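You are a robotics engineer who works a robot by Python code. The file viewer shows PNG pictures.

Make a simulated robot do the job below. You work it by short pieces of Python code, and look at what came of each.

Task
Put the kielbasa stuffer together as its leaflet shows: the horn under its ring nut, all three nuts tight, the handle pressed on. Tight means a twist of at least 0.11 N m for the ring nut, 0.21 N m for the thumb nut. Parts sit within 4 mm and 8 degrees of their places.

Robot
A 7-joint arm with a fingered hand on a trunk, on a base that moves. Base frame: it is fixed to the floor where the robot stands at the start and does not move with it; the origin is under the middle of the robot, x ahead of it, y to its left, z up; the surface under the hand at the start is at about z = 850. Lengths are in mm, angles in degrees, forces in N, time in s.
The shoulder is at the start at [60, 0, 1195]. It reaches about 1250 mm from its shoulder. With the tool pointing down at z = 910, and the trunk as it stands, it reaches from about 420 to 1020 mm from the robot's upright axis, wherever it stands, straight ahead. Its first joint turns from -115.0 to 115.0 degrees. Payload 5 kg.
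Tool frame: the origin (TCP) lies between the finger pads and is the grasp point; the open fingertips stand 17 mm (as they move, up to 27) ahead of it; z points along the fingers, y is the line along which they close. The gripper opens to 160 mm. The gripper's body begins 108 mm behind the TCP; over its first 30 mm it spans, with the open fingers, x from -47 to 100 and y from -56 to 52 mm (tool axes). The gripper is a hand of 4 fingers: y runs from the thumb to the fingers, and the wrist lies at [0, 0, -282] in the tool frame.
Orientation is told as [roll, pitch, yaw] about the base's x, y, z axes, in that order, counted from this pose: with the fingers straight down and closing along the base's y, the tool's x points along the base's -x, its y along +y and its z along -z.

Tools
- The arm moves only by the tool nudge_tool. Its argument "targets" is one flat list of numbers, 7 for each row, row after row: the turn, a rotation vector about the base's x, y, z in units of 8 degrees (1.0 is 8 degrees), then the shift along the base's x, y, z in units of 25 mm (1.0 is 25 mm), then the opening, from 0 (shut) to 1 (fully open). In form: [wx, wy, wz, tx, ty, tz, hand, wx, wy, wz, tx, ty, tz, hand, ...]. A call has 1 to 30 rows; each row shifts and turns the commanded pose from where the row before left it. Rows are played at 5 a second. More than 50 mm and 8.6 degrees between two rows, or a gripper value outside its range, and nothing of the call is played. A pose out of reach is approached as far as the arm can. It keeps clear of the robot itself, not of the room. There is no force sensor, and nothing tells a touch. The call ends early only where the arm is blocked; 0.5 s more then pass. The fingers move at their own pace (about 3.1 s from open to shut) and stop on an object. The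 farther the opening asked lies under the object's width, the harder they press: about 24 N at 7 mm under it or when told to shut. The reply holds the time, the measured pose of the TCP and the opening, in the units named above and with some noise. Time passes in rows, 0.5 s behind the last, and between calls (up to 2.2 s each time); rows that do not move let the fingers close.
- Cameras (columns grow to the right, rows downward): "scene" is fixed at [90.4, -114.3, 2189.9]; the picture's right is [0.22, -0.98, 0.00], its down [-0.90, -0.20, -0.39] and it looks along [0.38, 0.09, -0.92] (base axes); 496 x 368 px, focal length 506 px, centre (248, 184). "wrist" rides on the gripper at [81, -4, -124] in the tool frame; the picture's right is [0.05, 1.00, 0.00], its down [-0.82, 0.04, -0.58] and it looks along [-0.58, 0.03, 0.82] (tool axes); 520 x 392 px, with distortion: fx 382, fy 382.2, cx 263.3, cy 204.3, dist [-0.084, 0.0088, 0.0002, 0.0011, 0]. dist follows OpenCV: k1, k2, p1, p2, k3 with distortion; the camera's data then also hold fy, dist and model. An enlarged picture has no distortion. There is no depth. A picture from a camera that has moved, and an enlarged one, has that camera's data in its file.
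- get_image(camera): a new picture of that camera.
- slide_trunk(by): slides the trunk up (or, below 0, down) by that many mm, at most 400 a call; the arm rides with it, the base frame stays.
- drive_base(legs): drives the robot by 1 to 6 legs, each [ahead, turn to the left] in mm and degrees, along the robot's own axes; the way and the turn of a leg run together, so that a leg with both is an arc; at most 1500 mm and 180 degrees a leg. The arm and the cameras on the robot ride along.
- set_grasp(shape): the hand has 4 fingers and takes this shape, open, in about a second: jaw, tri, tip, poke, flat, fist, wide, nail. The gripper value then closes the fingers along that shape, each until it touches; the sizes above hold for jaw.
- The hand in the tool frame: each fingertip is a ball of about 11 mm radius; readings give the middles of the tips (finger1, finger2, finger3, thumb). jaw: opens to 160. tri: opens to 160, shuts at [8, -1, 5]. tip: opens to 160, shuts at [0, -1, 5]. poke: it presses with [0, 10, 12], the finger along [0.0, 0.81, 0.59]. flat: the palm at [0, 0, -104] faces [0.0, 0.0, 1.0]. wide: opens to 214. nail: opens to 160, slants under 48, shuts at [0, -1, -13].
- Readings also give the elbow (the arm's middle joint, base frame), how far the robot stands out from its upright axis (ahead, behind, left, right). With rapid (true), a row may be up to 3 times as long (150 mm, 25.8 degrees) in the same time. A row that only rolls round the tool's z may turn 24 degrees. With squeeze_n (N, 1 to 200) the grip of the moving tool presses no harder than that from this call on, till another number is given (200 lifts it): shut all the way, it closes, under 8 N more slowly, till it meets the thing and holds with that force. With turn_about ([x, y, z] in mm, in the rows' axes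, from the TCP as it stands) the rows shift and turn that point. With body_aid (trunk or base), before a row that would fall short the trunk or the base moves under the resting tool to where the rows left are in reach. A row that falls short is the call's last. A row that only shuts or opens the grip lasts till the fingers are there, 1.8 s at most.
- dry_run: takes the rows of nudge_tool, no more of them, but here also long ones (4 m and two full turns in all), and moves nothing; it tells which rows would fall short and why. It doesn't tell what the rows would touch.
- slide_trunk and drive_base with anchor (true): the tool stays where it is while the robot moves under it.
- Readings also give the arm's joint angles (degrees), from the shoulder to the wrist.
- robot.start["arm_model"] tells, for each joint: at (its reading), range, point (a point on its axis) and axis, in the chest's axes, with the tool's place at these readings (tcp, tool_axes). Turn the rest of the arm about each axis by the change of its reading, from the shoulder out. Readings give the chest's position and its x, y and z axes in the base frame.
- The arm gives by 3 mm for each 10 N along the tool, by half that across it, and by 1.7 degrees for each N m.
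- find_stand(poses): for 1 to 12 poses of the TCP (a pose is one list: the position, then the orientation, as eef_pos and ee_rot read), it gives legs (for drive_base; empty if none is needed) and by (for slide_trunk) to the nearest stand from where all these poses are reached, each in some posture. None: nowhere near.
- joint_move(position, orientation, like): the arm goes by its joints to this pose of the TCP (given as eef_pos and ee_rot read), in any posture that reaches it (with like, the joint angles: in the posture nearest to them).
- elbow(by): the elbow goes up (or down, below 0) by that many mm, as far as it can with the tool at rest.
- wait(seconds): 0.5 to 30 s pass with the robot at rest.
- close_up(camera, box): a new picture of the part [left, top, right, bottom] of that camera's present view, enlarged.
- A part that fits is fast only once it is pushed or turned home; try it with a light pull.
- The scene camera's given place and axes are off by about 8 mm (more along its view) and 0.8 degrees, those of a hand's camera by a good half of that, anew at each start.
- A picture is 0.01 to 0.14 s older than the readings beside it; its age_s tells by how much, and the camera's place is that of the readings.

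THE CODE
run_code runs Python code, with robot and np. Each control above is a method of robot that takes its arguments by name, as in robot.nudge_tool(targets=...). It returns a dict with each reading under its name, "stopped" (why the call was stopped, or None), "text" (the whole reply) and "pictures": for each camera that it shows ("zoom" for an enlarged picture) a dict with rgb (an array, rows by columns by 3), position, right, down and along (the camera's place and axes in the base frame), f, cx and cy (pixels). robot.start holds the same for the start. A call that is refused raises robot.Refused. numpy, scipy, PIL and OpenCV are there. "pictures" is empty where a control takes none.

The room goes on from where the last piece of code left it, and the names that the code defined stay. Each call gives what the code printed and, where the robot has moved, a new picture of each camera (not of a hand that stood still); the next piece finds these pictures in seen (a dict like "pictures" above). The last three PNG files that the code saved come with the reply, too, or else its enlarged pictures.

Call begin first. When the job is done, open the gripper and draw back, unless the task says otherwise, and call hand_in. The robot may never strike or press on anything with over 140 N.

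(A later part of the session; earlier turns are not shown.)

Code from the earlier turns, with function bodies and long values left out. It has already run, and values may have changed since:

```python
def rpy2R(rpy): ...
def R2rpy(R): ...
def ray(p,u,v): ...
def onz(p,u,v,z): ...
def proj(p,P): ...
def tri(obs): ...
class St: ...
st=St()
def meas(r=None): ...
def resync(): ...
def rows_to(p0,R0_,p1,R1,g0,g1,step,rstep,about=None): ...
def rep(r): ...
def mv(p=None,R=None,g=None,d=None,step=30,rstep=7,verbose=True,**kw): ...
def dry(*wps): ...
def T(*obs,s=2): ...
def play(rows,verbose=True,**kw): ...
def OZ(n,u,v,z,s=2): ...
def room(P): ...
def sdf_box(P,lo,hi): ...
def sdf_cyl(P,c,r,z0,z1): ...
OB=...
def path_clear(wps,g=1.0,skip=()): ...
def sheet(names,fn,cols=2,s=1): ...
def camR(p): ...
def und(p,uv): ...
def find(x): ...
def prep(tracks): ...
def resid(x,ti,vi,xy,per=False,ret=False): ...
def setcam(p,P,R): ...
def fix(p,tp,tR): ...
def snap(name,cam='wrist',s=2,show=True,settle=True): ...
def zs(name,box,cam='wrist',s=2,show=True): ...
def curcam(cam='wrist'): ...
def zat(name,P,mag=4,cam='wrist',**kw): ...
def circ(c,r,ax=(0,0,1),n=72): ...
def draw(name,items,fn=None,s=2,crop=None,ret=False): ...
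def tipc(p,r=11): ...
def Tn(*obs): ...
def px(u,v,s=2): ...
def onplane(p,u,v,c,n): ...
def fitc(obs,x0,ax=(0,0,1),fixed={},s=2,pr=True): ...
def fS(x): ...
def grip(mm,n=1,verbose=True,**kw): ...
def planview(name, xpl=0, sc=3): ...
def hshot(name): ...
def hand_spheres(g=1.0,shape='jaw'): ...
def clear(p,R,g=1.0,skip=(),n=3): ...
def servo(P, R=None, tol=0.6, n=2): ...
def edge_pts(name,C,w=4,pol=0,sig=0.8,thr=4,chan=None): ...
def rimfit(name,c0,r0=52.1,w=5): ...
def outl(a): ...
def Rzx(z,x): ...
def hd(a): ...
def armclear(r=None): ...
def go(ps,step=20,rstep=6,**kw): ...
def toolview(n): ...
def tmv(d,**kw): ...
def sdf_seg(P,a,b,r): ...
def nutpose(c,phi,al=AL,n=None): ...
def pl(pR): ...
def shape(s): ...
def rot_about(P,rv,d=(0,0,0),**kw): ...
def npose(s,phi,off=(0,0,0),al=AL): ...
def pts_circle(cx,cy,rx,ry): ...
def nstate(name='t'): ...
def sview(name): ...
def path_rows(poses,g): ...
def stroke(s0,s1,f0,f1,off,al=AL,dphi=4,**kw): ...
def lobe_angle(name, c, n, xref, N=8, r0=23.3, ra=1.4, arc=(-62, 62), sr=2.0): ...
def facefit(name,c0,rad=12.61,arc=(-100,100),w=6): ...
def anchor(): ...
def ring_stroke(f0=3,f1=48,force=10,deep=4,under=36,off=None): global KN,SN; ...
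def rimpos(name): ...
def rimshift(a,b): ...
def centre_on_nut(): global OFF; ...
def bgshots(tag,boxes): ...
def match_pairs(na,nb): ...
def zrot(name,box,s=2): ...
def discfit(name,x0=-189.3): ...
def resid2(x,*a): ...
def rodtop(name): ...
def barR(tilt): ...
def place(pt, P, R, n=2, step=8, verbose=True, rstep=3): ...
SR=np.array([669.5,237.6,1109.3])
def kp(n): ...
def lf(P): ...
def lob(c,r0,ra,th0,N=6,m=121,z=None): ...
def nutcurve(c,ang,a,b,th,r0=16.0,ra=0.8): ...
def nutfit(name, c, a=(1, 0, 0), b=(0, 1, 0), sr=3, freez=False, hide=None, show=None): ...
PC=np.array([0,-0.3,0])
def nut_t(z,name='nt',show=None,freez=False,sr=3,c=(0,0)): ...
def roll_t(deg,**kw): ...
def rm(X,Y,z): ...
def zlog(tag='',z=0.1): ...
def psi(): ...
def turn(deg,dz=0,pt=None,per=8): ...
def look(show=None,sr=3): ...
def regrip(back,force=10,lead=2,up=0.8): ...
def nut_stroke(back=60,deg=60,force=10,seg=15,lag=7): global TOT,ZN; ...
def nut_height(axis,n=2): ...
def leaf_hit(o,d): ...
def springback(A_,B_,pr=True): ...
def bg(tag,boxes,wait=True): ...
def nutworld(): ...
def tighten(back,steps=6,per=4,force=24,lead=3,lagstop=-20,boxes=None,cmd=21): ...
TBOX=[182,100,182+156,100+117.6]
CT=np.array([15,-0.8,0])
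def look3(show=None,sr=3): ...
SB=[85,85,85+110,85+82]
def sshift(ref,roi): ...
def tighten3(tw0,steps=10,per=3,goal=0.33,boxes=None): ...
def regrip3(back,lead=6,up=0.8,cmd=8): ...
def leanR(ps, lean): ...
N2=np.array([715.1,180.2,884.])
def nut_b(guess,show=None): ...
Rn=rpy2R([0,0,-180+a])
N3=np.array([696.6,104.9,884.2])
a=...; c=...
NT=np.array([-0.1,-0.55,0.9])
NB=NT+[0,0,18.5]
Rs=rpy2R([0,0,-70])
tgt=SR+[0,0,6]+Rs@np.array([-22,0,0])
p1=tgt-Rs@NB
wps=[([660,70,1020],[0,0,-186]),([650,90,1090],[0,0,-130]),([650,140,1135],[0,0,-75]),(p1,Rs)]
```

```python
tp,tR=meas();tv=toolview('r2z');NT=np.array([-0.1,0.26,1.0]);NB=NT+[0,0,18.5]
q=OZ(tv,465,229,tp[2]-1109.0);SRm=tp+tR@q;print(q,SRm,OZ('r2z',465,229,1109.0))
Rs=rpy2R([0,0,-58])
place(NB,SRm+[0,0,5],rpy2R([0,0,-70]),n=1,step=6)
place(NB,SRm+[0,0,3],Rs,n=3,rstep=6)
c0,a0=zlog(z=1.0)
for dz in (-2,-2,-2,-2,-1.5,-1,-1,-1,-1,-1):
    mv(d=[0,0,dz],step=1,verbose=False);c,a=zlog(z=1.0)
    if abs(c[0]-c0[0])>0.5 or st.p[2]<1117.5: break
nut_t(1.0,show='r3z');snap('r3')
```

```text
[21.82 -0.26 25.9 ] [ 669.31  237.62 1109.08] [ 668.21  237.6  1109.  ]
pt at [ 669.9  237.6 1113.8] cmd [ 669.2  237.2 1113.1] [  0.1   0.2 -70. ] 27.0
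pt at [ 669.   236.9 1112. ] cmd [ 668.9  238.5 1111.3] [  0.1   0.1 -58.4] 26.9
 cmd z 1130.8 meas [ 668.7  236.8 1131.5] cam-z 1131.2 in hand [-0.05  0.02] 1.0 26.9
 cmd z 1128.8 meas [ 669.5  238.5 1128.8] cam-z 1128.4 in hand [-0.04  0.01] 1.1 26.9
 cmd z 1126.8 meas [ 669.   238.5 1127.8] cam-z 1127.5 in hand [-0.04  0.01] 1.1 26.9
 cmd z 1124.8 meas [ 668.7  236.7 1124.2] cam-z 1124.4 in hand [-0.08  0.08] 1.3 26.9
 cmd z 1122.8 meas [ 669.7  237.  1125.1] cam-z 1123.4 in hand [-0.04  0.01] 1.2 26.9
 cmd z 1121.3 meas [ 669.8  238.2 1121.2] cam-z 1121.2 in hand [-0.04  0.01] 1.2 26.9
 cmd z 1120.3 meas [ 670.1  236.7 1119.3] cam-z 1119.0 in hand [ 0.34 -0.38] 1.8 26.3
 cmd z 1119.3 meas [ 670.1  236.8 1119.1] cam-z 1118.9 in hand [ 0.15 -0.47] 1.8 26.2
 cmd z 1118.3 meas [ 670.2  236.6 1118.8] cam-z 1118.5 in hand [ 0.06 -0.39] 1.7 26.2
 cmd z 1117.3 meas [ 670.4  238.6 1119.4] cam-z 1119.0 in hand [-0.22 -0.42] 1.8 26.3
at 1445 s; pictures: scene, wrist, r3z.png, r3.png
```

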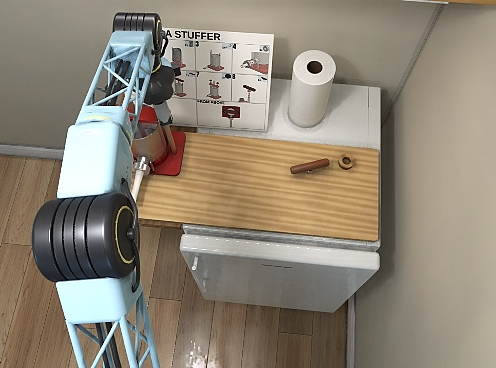

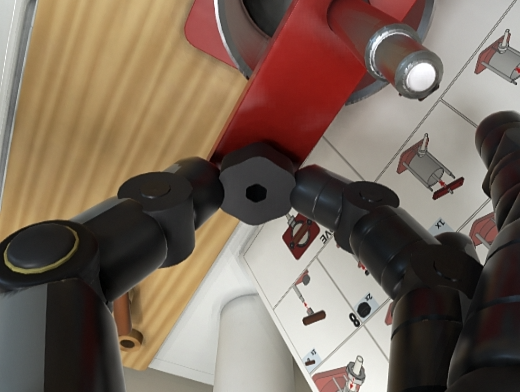

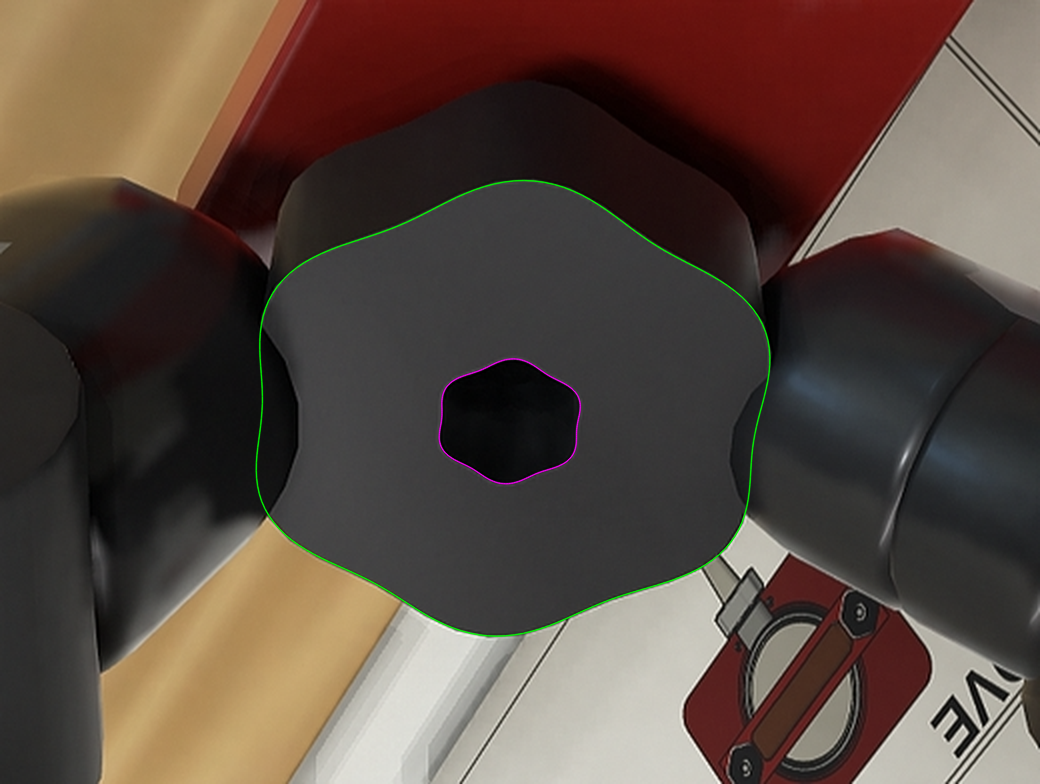

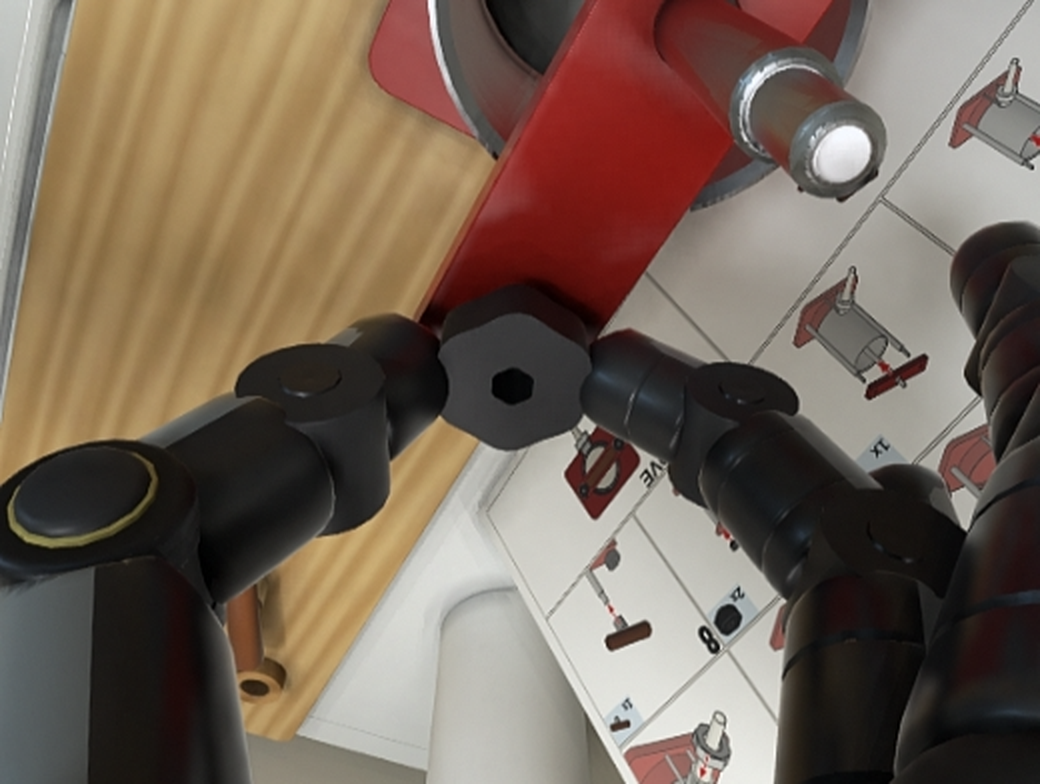

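```python
NT=np.array([0.0,-0.4,1.0])
for i in range(4):
    r=turn(-17.5,-0.07,per=5);zlog('psi %.0f'%psi(),z=1.0)
    if r['stopped']: break
print('pull')
for i in range(2):
    mv(d=[0,0,2.0],step=1,verbose=False);zlog(z=1.0)
mv(d=[0,0,-2.4],step=1,verbose=False);zlog(z=1.0)
ZN=1118;AX2=np.array([668.8,237.4,0]);print(nut_height(AX2,1))
snap('r4')
```

```text
psi -76 cmd z 1117.2 meas [ 670.2  238.7 1119.5] cam-z 1118.4 in hand [-0.42 -0.51] 1.3 26.5
psi -93 cmd z 1117.1 meas [ 670.   238.5 1119.3] cam-z 1119.4 in hand [-0.44 -0.46] 1.3 26.8
psi -111 cmd z 1117.1 meas [ 669.9  238.4 1119.1] cam-z 1117.8 in hand [-0.55 -0.54] 1.3 26.8
psi -128 cmd z 1117.0 meas [ 669.3  237.1 1118.4] cam-z 1118.2 in hand [-0.56 -0.58] 1.4 26.8
pull
 cmd z 1119.0 meas [ 669.5  237.2 1119. ] cam-z 1119.5 in hand [-0.25 -0.61] 1.5 26.7
 cmd z 1121.0 meas [ 669.5  237.8 1119.5] cam-z 1120.0 in hand [-0.01 -0.8 ] 1.4 26.2
 cmd z 1118.6 meas [ 669.4  237.8 1119.1] cam-z 1119.6 in hand [-0.25 -0.79] 1.4 26.2
[(np.float64(1117.6), array([-0.3,  0.2]), np.float64(1117.8))]
at 1456 s; pictures: scene, wrist, r4.png
```

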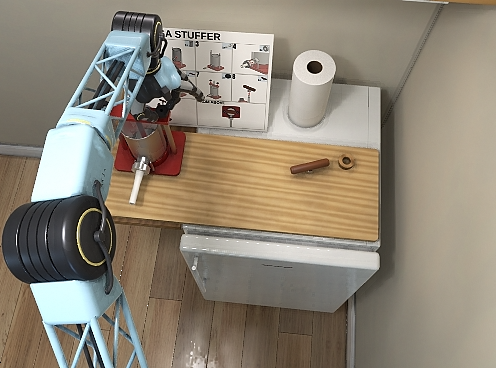

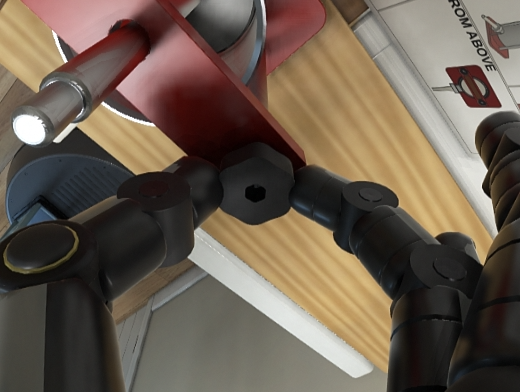

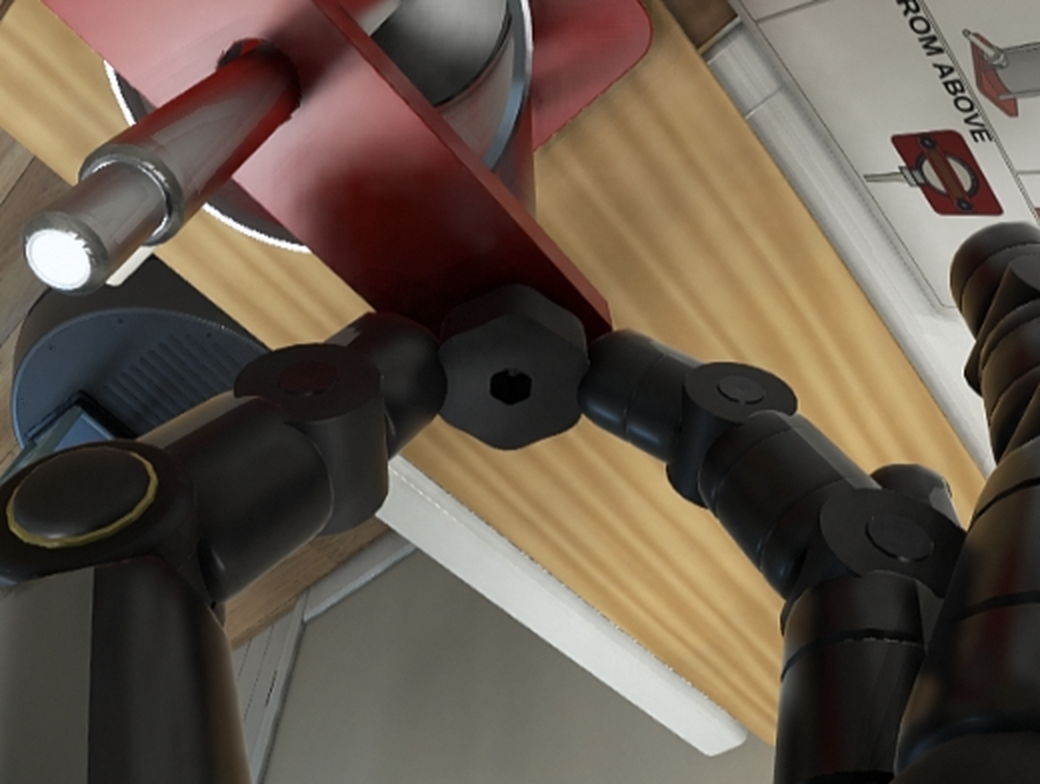

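```python
ZN=1117.8;PITCH=1.25;TOT=70
def run_strokes(n,seg_n=4,end=-126):
    for k in range(n):
        deg=float(np.clip(psi()+60-end,52,68))
        d,done,r=nut_stroke(60,deg=deg,seg=deg/seg_n,lag=5)
        if k%3==2: print(nut_height(AX2,1))
        if d<-4.5 or r['stopped'] or not -135<psi()<-55: return False
    return True
ok=run_strokes(10)
look('r5z')
```

```text
psi -67->-125 free (array([-0.2, -0.1,  1. ]), np.float64(2.3)) held [-0.1 -0.1  0.7] [-0.4 -0.7  1.2] ang [2.0, 0.4, 0.2, 0.1, -0.0] ZN 1117.6 z 1118.8 cmd 1119.0 open 25.5 tot 126 None
psi -63->-124 free (array([-0.3, -0.8, -0. ]), np.float64(2.1)) held [-0.2 -0.5 -0.3] [-0.4 -0.5  0.1] ang [2.2, 1.6, 1.4, 1.4, 1.4] ZN 1117.4 z 1117.5 cmd 1117.3 open 27.3 tot 186 None
psi -63->-125 free (array([-0.1, -0.2, -0.2]), np.float64(2.0)) held [-0.1 -0.2 -0.6] [-0.2 -1.2 -0.2] ang [2.0, 1.8, 1.7, 1.8, 1.6] ZN 1117.2 z 1117.3 cmd 1116.4 open 24.6 tot 248 None
[(np.float64(1118.2), array([-1. ,  0.7]), np.float64(1117.5))]
psi -65->-125 free (array([ 0.9, -1.4,  0.3]), np.float64(2.2)) held [ 0.8 -1.  -0.2] [ 0.4 -1.1  0.3] ang [1.9, 0.4, 0.3, 0.1, -0.2] ZN 1117.0 z 1117.3 cmd 1116.8 open 26.6 tot 306 None
psi -63->-124 free (array([-0.1, -0.9,  0.1]), np.float64(2.1)) held [ 0.1 -0.5 -0.1] [-0.4 -1.1 -0.2] ang [2.1, 1.5, 1.8, 1.9, 1.8] ZN 1116.7 z 1116.5 cmd 1116.9 open 28.5 tot 367 None
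psi -64->-126 free (array([ 0.1, -0.4,  0.3]), np.float64(2.0)) held [ 0.1 -0.4 -0.1] [-0.8 -1.2  0.7] ang [2.1, 2.0, 2.0, 2.2, 2.2] ZN 1116.5 z 1116.9 cmd 1117.8 open 25.8 tot 429 None
[(np.float64(1116.8), array([-1.2,  0.8]), np.float64(1117.2))]
psi -66->-126 free (array([ 0.1, -1.2,  1.1]), np.float64(1.7)) held [ 0.1 -0.6  1. ] [ 0.2 -0.7  0.9] ang [1.5, -0.2, -0.9, -1.3, -1.4] ZN 1116.3 z 1117.4 cmd 1117.6 open 25.4 tot 486 None
psi -62->-122 free (array([-0.4, -0.6,  1.5]), np.float64(2.2)) held [-0.2 -0.6  1.2] [-0.1 -1.   1. ] ang [2.2, 1.5, 1.5, 1.5, 1.6] ZN 1116.1 z 1117.4 cmd 1116.7 open 28.4 tot 546 None
psi -62->-126 free (array([-0. , -1.3,  0.3]), np.float64(2.2)) held [-0.2 -0.8  0.4] [ 0.3 -1.6 -0.2] ang [2.2, 1.9, 1.7, 1.8, 2.0] ZN 1115.9 z 1116.0 cmd 1115.3 open 25.9 tot 609 None
[(np.float64(1114.7), array([-0.2,  0.1]), np.float64(1115.3))]
psi -66->-126 free (array([-0.6, -0.8,  0.4]), np.float64(2.0)) held [-0.7 -0.7  0.2] [-0.9 -0.8  0.4] ang [1.7, 0.2, 0.0, -0.1, -0.7] ZN 1115.7 z 1115.9 cmd 1116.3 open 27.1 tot 667 None
at 1593 s; pictures: scene, wrist, r5z.png
```

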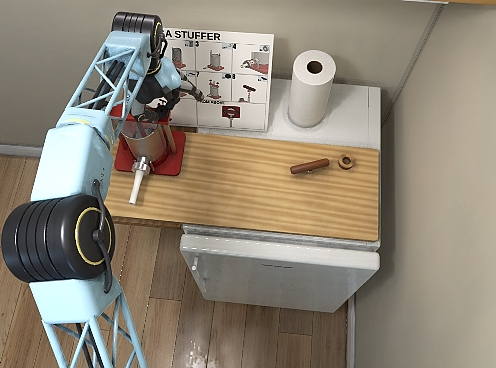

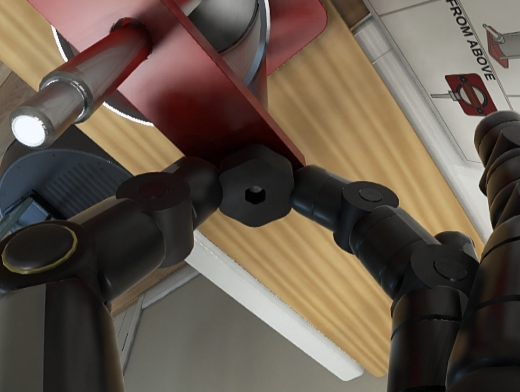

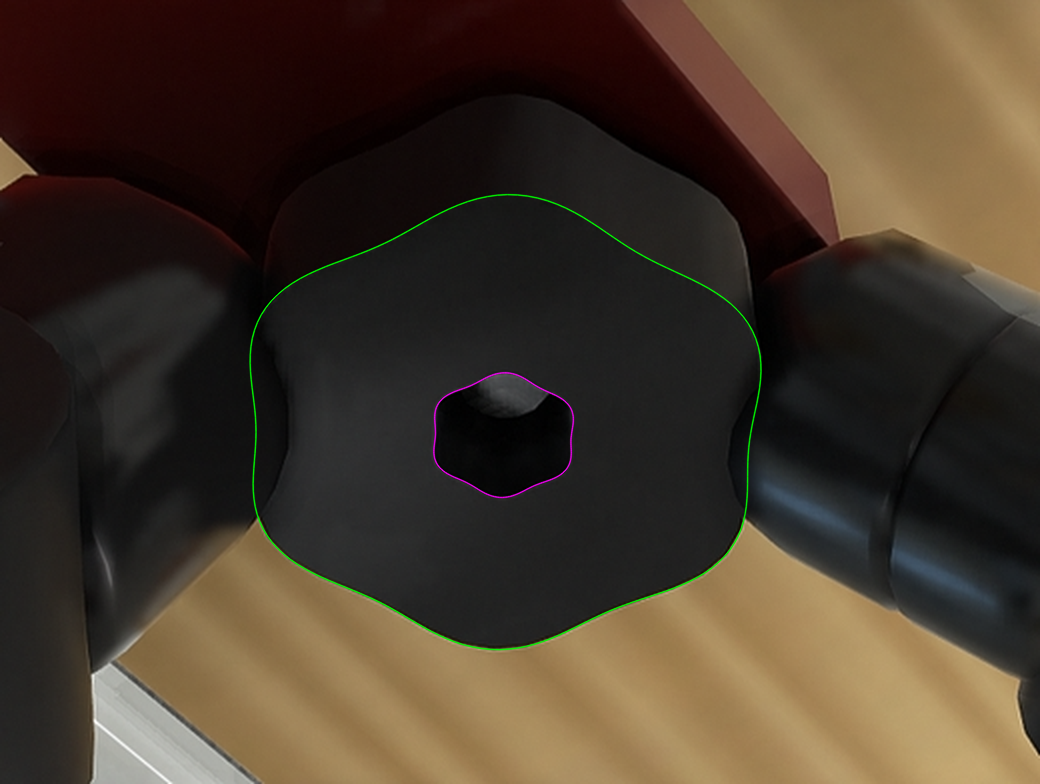

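```python
ok=run_strokes(9)
look('r5z')
```

```text
psi -63->-123 free (array([-0. , -0.8,  0.6]), np.float64(1.9)) held [ 0.  -0.9  0.5] [-0.3 -1.1  1.4] ang [2.1, 1.4, 1.3, 1.2, 1.2] ZN 1115.5 z 1116.6 cmd 1116.4 open 26.4 tot 726 None
psi -63->-125 free (array([ 0.3, -0.1,  0.9]), np.float64(1.8)) held [ 0.2 -0.4  0.6] [ 0.3 -0.8  0.2] ang [1.9, 1.9, 1.8, 2.0, 1.8] ZN 1115.3 z 1115.5 cmd 1116.0 open 25.8 tot 789 None
psi -65->-126 free (array([ 0.1, -0.4,  1. ]), np.float64(2.1)) held [ 0.1 -0.4  0.6] [-0.4 -1.   0.6] ang [1.7, 0.3, -0.4, -0.8, -0.7] ZN 1115.0 z 1116.2 cmd 1115.2 open 26.4 tot 847 None
[(np.float64(1115.2), array([-1.2,  0.8]), np.float64(1115.1))]
psi -63->-123 free (array([-1. , -0.2,  1.4]), np.float64(1.9)) held [-1.  -0.2  1.1] [-1.8 -0.7  1.9] ang [1.9, 1.4, 1.5, 1.5, 1.4] ZN 1114.8 z 1116.8 cmd 1116.0 open 27.7 tot 907 None
psi -62->-125 free (array([-0.7, -1.6,  0.8]), np.float64(2.3)) held [-0.7 -1.3  0.4] [-0.4 -1.7  0. ] ang [2.3, 2.1, 2.1, 2.0, 2.0] ZN 1114.6 z 1114.2 cmd 1114.4 open 26.0 tot 969 None
psi -65->-126 free (array([ 0.1, -1. ,  0.6]), np.float64(2.0)) held [ 0.1 -0.5  0.6] [-0.7 -0.5  1.5] ang [1.8, 0.1, -0.1, -0.4, -0.4] ZN 1114.4 z 1115.9 cmd 1115.3 open 26.9 tot 1028 None
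[(np.float64(1114.5), array([-0.1,  0. ]), np.float64(1114.8))]
psi -63->-123 free (array([-1.,  0.,  1.]), np.float64(2.1)) held [-1.   0.   0.8] [-1.2 -1.1  0.7] ang [2.1, 1.7, 1.7, 1.9, 2.0] ZN 1114.2 z 1115.0 cmd 1115.4 open 27.3 tot 1088 None
psi -63->-126 free (array([ 1.8, -1.1, -0. ]), np.float64(2.2)) held [ 1.7 -0.9 -0.4] [ 1.  -1.4  0.1] ang [2.2, 1.9, 2.0, 1.9, 2.0] ZN 1114.0 z 1114.0 cmd 1114.7 open 25.8 tot 1150 None
psi -66->-126 free (array([-0.2, -0.3,  1.5]), np.float64(2.1)) held [-0.1 -0.1  1.3] [-0.8 -0.7  1.4] ang [1.7, 0.2, -0.2, -0.4, -0.5] ZN 1113.8 z 1115.4 cmd 1114.4 open 26.3 tot 1208 None
[(np.float64(1113.4), array([ 0.3, -0.2]), np.float64(1114.1))]
at 1714 s; pictures: scene, wrist, r5z.png
```

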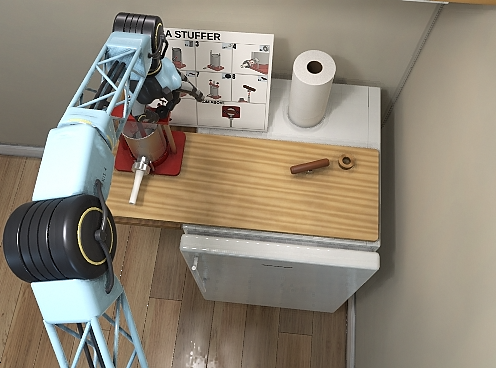

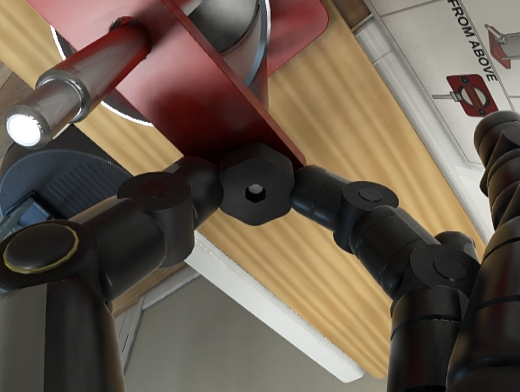

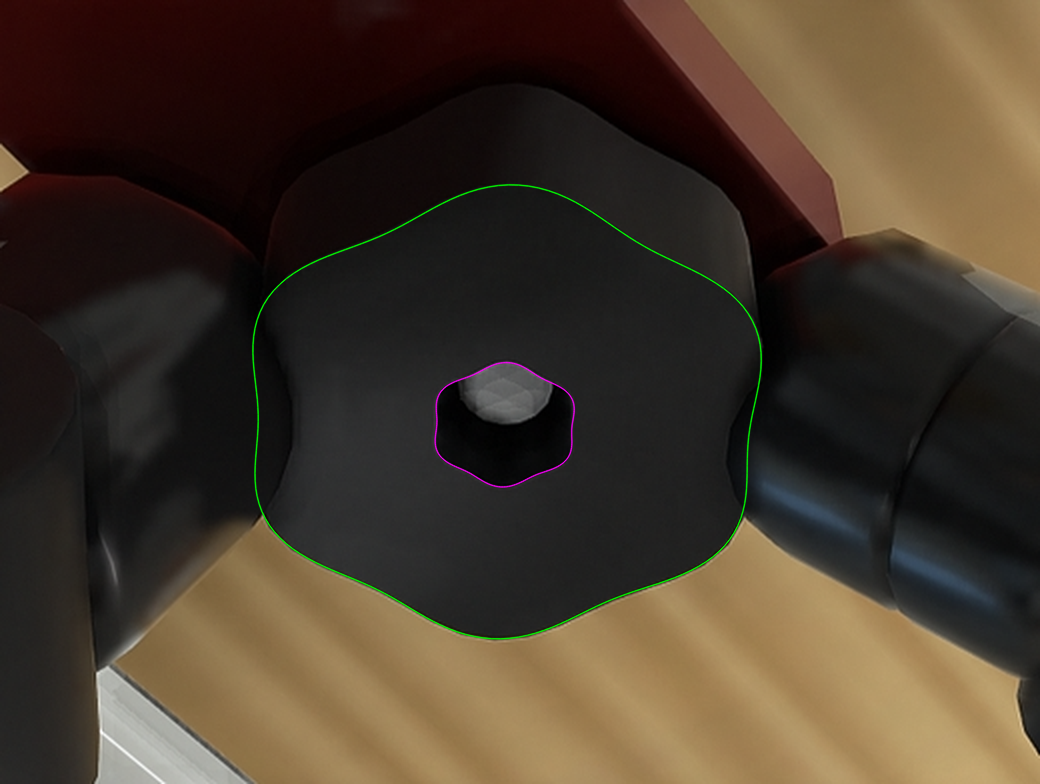

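```python
ok=run_strokes(7,seg_n=7)
look('r5z');snap('r6')
```

```text
psi -64->-123 free (array([-0.1, -0.6,  1.2]), np.float64(2.0)) held [-0.1 -0.5  1.1] [-0.9 -0.8  2.2] ang [2.0, 1.5, 1.4, 1.5, 1.4, 1.5, 1.4, 1.3] ZN 1113.6 z 1115.4 cmd 1114.7 open 27.3 tot 1267 None
psi -63->-125 free (array([-0. , -0.5,  0.9]), np.float64(2.2)) held [ 0.3 -0.3 -0. ] [-0.5 -0.8  0.5] ang [2.3, 2.1, 2.2, 2.1, 2.1, 2.1, 2.1, 2.2] ZN 1113.4 z 1113.6 cmd 1114.1 open 25.9 tot 1330 None
psi -65->-126 free (array([-0.1, -0.8,  0.7]), np.float64(2.0)) held [-0.1 -0.6  0.6] [-0.2 -1.   0.2] ang [1.7, 0.2, 0.1, 0.0, -0.0, -0.1, -0.3, -0.3] ZN 1113.1 z 1113.4 cmd 1113.7 open 27.1 tot 1388 None
[(np.float64(1112.3), array([-0.4,  0.3]), np.float64(1112.7))]
psi -64->-124 free (array([ 0.2, -0.5,  0. ]), np.float64(2.1)) held [ 0.3 -0.4 -0.2] [ 1.5 -1.   0.5] ang [2.2, 1.5, 1.4, 1.5, 1.4, 0.9, 0.7, -2.3] ZN 1112.9 z 1113.0 cmd 1112.7 open 26.6 tot 1444 None
psi -59->-121 free (array([ 0.4, -1.5,  0.7]), np.float64(2.1)) held [ 0.5 -1.5  0.2] [-0.2 -1.6  1.1] ang [2.2, 1.3, 1.0, 0.5, -0.3, -1.0, -2.0, -2.7] ZN 1112.7 z 1113.4 cmd 1113.0 open 26.7 tot 1501 None
at 1782 s; pictures: scene, wrist, r5z.png, r6.png
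```

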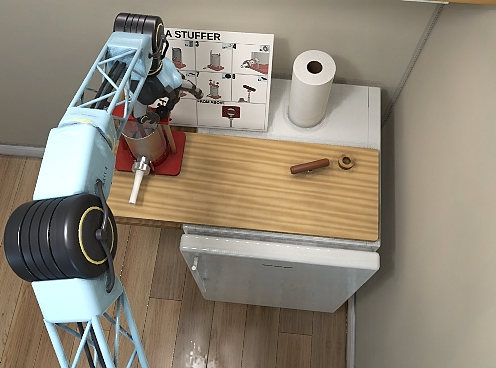

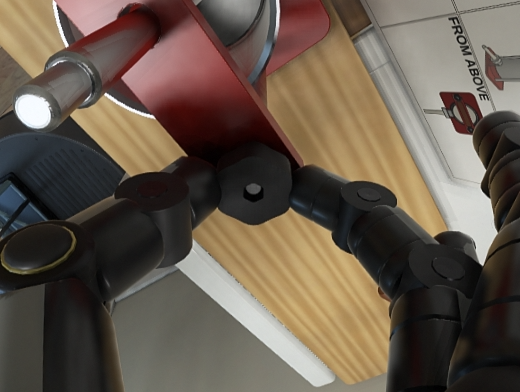

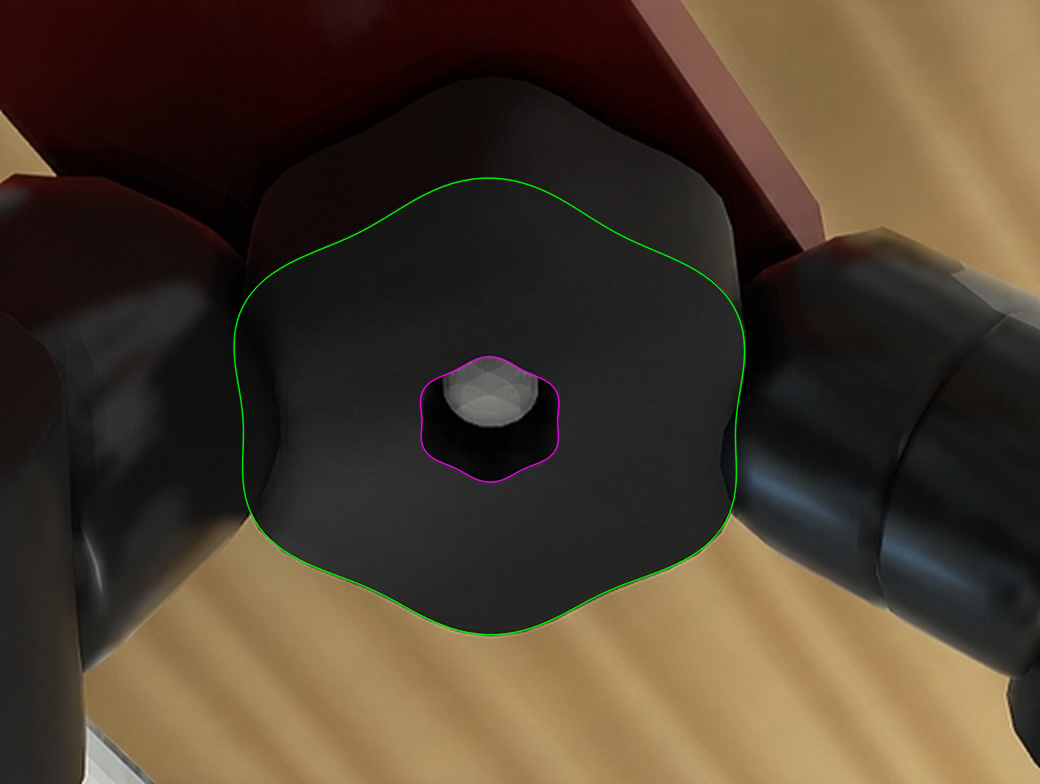

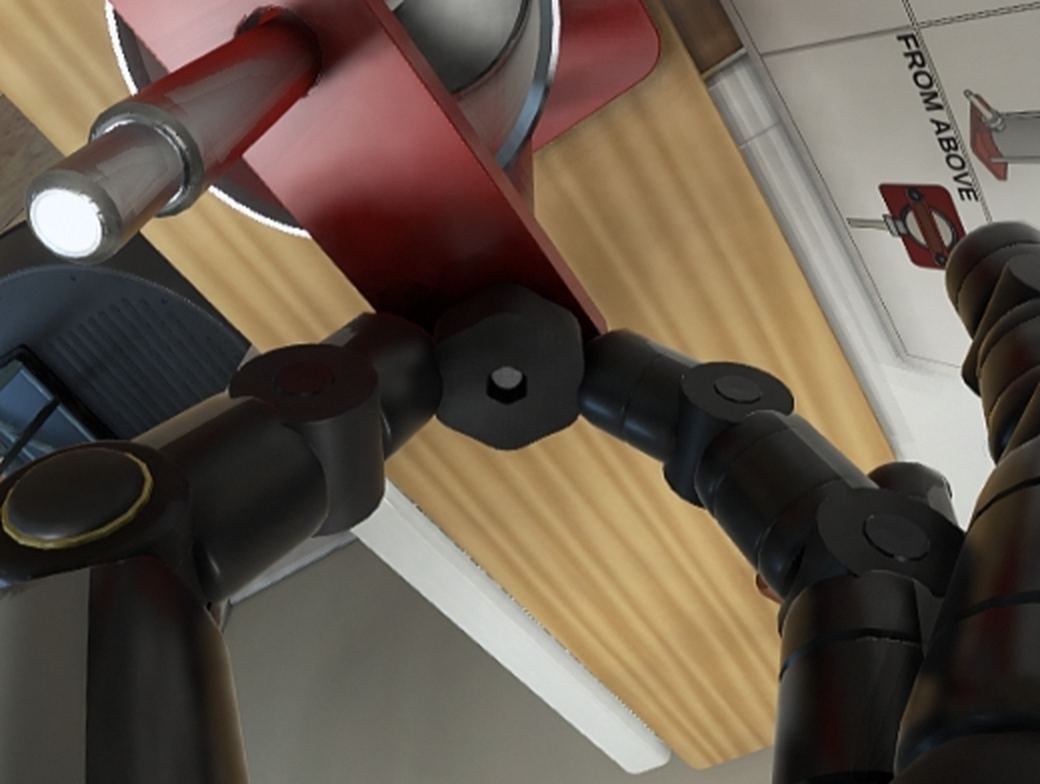

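```python
ZN=1112.9
x,w=tighten(63,steps=8,lagstop=-8,boxes=[[270,240,400,338],[280,294,410,392],[350,40,480,138],[380,100,510,198]])
sheet(['la0','la1','la2','la3'],'bg.png',2)
```

```text
free (array([-0.4, -0.8,  1.9]), np.float64(3.2)) held [ 0.  -0.6  0.8] 2.9 world -57.9 25.9 [[30.2, 95.2, 4.8], [0.2, 21.9, 5.9], [-29.3, 95.3, 3.9], [0.7, -26.3, 3.2]]
psi -59.0 yawlag -0.04 c [ 0.3 -0.7  0.4] ang -0.6 nut turned 0.5 25.8 None
psi -63.0 yawlag 0.36 c [ 0.6 -0.7  0.3] ang -3.6 nut turned 1.0 25.8 None
psi -67.0 yawlag 0.48 c [ 0.7 -0.7  0.1] ang -5.3 nut turned 3.3 25.8 None
psi -71.0 yawlag 0.40 c [ 0.1 -0.9  0.9] ang -6.4 nut turned 6.2 25.7 None
psi -75.0 yawlag 0.45 c [ 0.2 -0.9  0.7] ang -7.2 nut turned 9.3 25.6 None
psi -79.0 yawlag 0.28 c [ 0.4 -0.9  0.7] ang -9.0 nut turned 11.7 25.2 None
[[30.2, 95.2, 4.8], [0.1, 21.8, 5.4], [-29.3, 95.3, 3.9], [-0.5, -24.4, 3.7]]
n 105 rot(tool) [0.07 0.02 0.38] shift [0.33 0.31 0.22] res 0.03 twist 0.224 +- 0.003 N m about x=15: 0.193
released: nut turned 11.2 world -69.1
at 1799 s; pictures: scene, wrist, tz.png, bg.png
```

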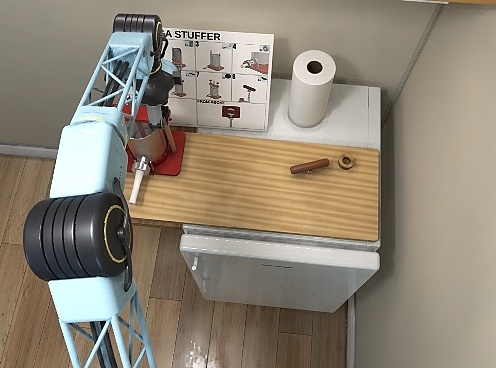

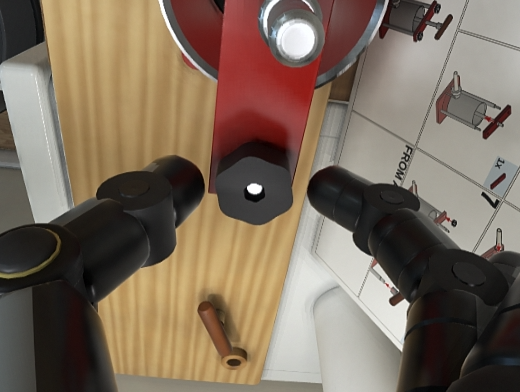

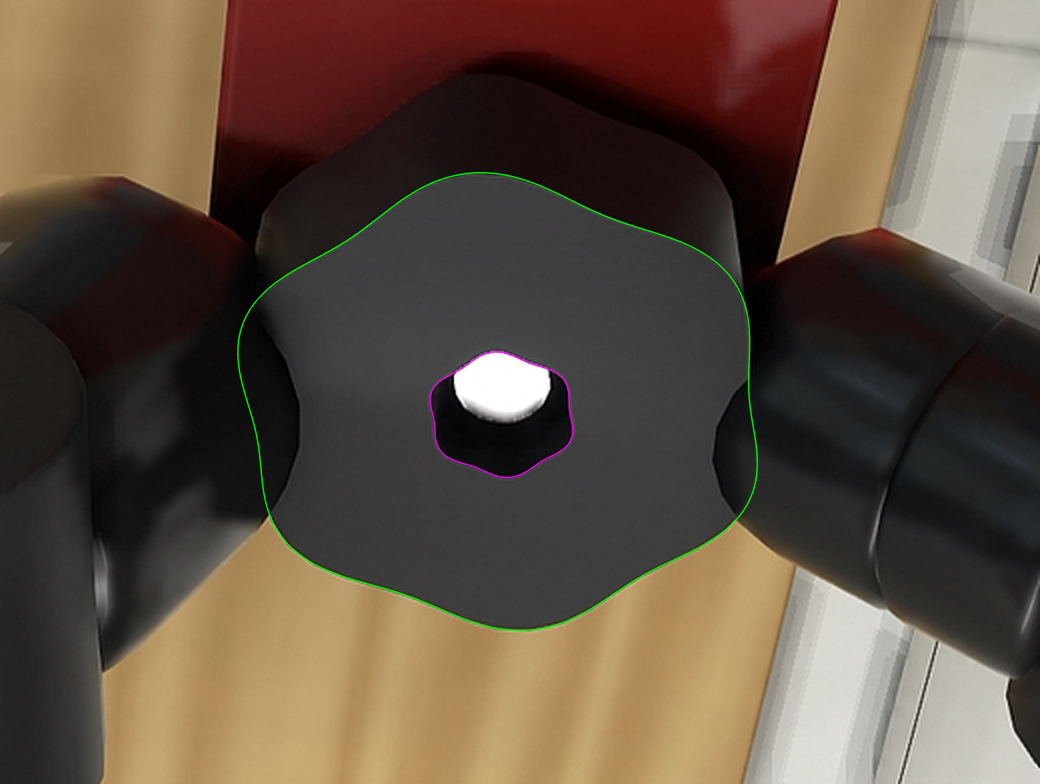

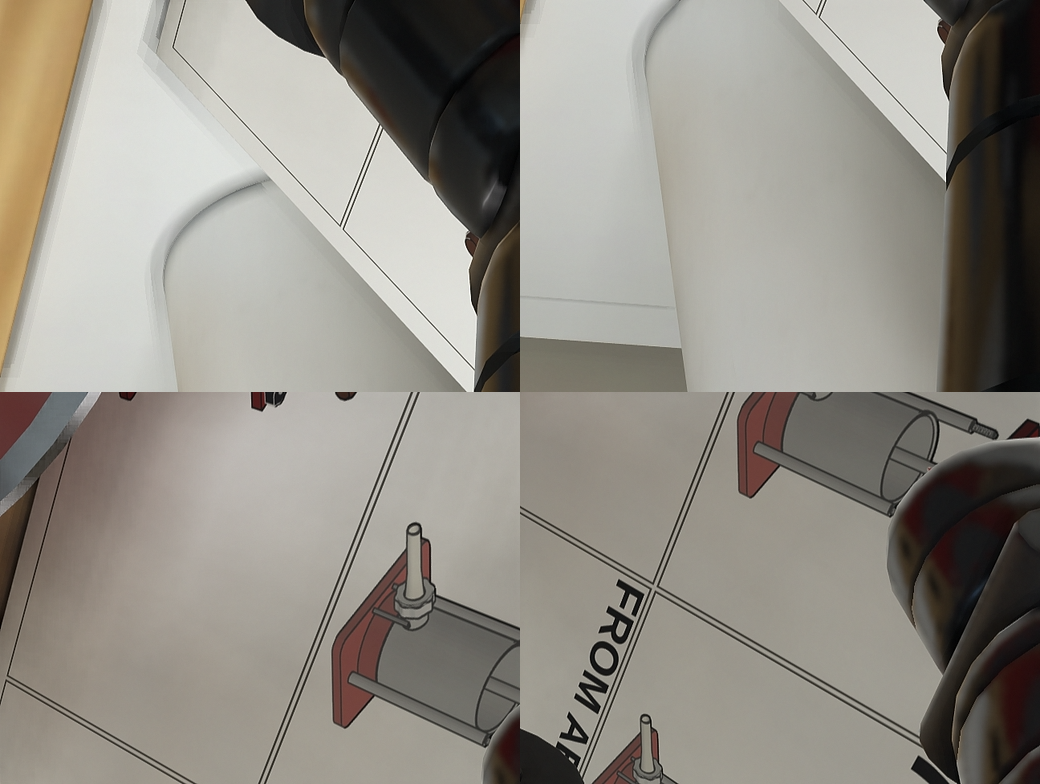

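```python
anchor();turn(-5,pt=np.array([0,-0.8,0]));mv(d=[0,0,20],step=7)
shape('tri');grip(44,4,squeeze_n=24)
Rs=rpy2R([0,0,-93]);print(clear(np.array([*AX2[:2],1114])-Rs@CT,Rs,0.275,skip=('postR','bar')))
place(CT,[*AX2[:2],1132],Rs,n=1,step=6,rstep=5)
place(CT,[*AX2[:2],1114],Rs,n=2,step=4)
print(look3('t0'));snap('t0f');zs('t0s',SB,'scene',show=False)
```

```text
t=1801.1 pos [ 669.3  237.6 1133.8] rot [ -0.2  -0.1 -84.4] open 42.2 | err [-1.02 -0.66  0.18] [-0.03  0.09 -0.34] | stop None
open 44.4 [[29.7, 31.8, 6.3], [0.4, 31.7, 5.9], [-30.7, 123.0, -13.0], [0.1, -34.4, 3.8]]
[(42, 'shelf', 0), (47, 'barrel', 16), (47, 'rod', 4)]
pt at [ 668.8  237.8 1132.1] cmd [ 669.5  237.8 1131.9] [ -0.1  -0.1 -93.1] 44.4
pt at [ 669.8  235.6 1114.3] cmd [ 668.3  236.6 1113.6] [ -0.1  -0.1 -93.1] 44.4
(array([16.13, -0.65,  1.14]), np.float64(5.833168094043522), np.float64(-69.01641299712071), np.float64(-93.18324490307718))
at 1810 s; pictures: scene, wrist, t0.png, t0f.png
```

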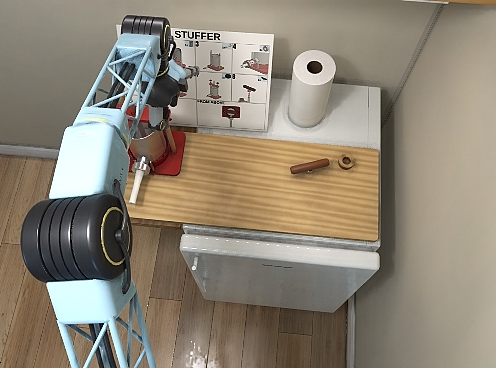

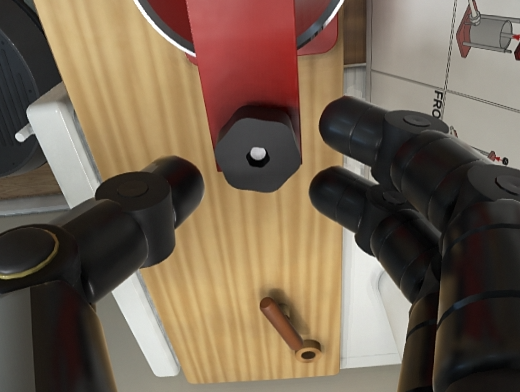

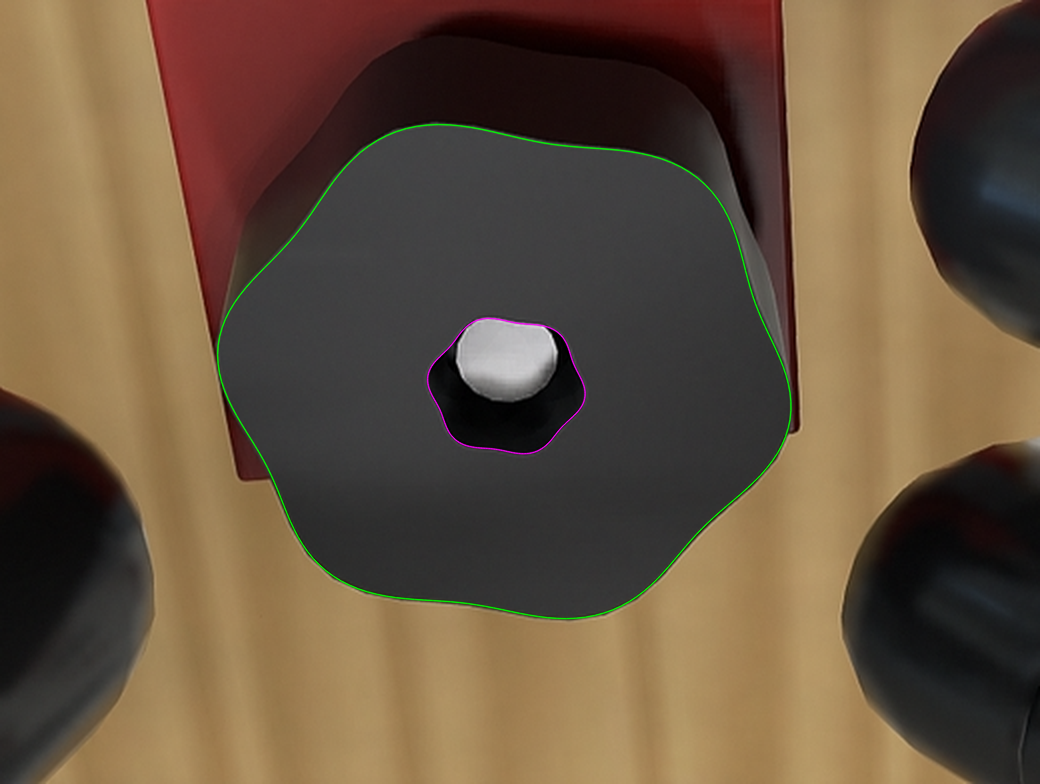

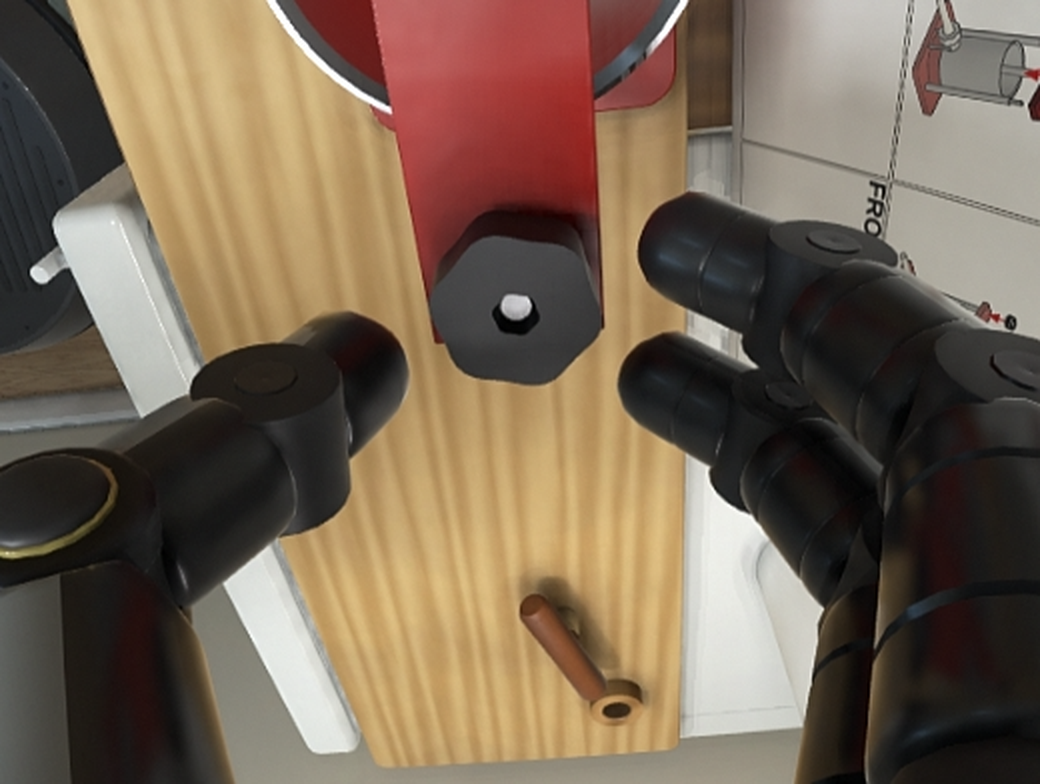

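```python
BGL=[[390,0,520,98],[416,40,520,118],[416,0,520,78]]
def tighten3b(steps=9,per=3,goal=15,boxes=None,cmd2=None):
    boxes=boxes or BGL;c,a,w0,y=look3();pt=np.array([c[0],c[1],0])
    for j in range(steps):
        r=turn(-per,pt=pt,per=1.5);c,a,w,y=look3();dw=(w0-w+10)%60-10
        print('psi %.1f yawlag %.2f'%(psi(),y-psi()),'c',np.round(c,1),'ang %.1f nut turned %.1f'%(a,dw),st.last['opening'],r['stopped'])
        if dw>goal or a<-12 or r['stopped'] or abs(c[0]-15)>3: break
        if cmd2 and j==1: grip(cmd2,2,False)
    A_=bg('la',boxes,False);look3('tz');print(st.last['fingertips'])
    grip(42,3,verbose=False);B_=bg('lb',boxes);x=springback(A_,B_)
    c,a,w,y=look3();print('released: world %.1f -> %.1f'%(w0,w));return x
tw=regrip3(0,cmd=13)
x=tighten3b(steps=10,goal=16,cmd2=8)
sheet(['la0','la1','la2'],'bg.png',2)
```

```text
free [15.1 -0.3  0.5] 6.3 world -69.1 psi -92.8
open 19.1 [[30.3, 19.1, 5.6], [0.4, 15.5, 5.1], [-29.9, 107.9, -1.4], [0.4, -18.3, 3.6]]
n 316 rot(tool) [ 0.06 -0.   -0.13] shift [ 0.87 -0.15 -0.2 ] res 0.05 twist -0.077 +- 0.004 N m about x=15: -0.062
psi -95.8 yawlag 0.04 c [16.6 -0.7 -0.5] ang 3.2 nut turned 0.3 17.9 None
psi -98.8 yawlag 0.15 c [16.1 -0.8  1.1] ang 0.5 nut turned 0.5 17.6 None
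psi -101.8 yawlag 0.23 c [16.4 -0.5  1. ] ang -2.4 nut turned 0.5 17.1 None
psi -104.8 yawlag 0.04 c [17.  -0.5 -0.1] ang -5.7 nut turned 0.4 17.0 None
psi -107.8 yawlag 0.00 c [16.7 -0.7  0.3] ang -8.2 nut turned 0.9 16.6 None
psi -110.8 yawlag 0.11 c [17.  -0.8  0.1] ang -11.1 nut turned 0.9 16.3 None
psi -113.8 yawlag 0.42 c [17.6 -0.9 -0.7] ang -13.7 nut turned 1.0 16.0 None
[[29.8, 18.0, 6.2], [-0.6, 13.1, 4.7], [-29.9, 107.9, -1.4], [-0.5, -16.8, 2.5]]
n 391 rot(tool) [ 0.06 -0.01  0.43] shift [ 2.09 -0.68  0.05] res 0.03 twist 0.255 +- 0.003 N m about x=15: 0.323
released: world -68.7 -> -129.2
at 1826 s; pictures: scene, wrist, tz.png, bg.png
```

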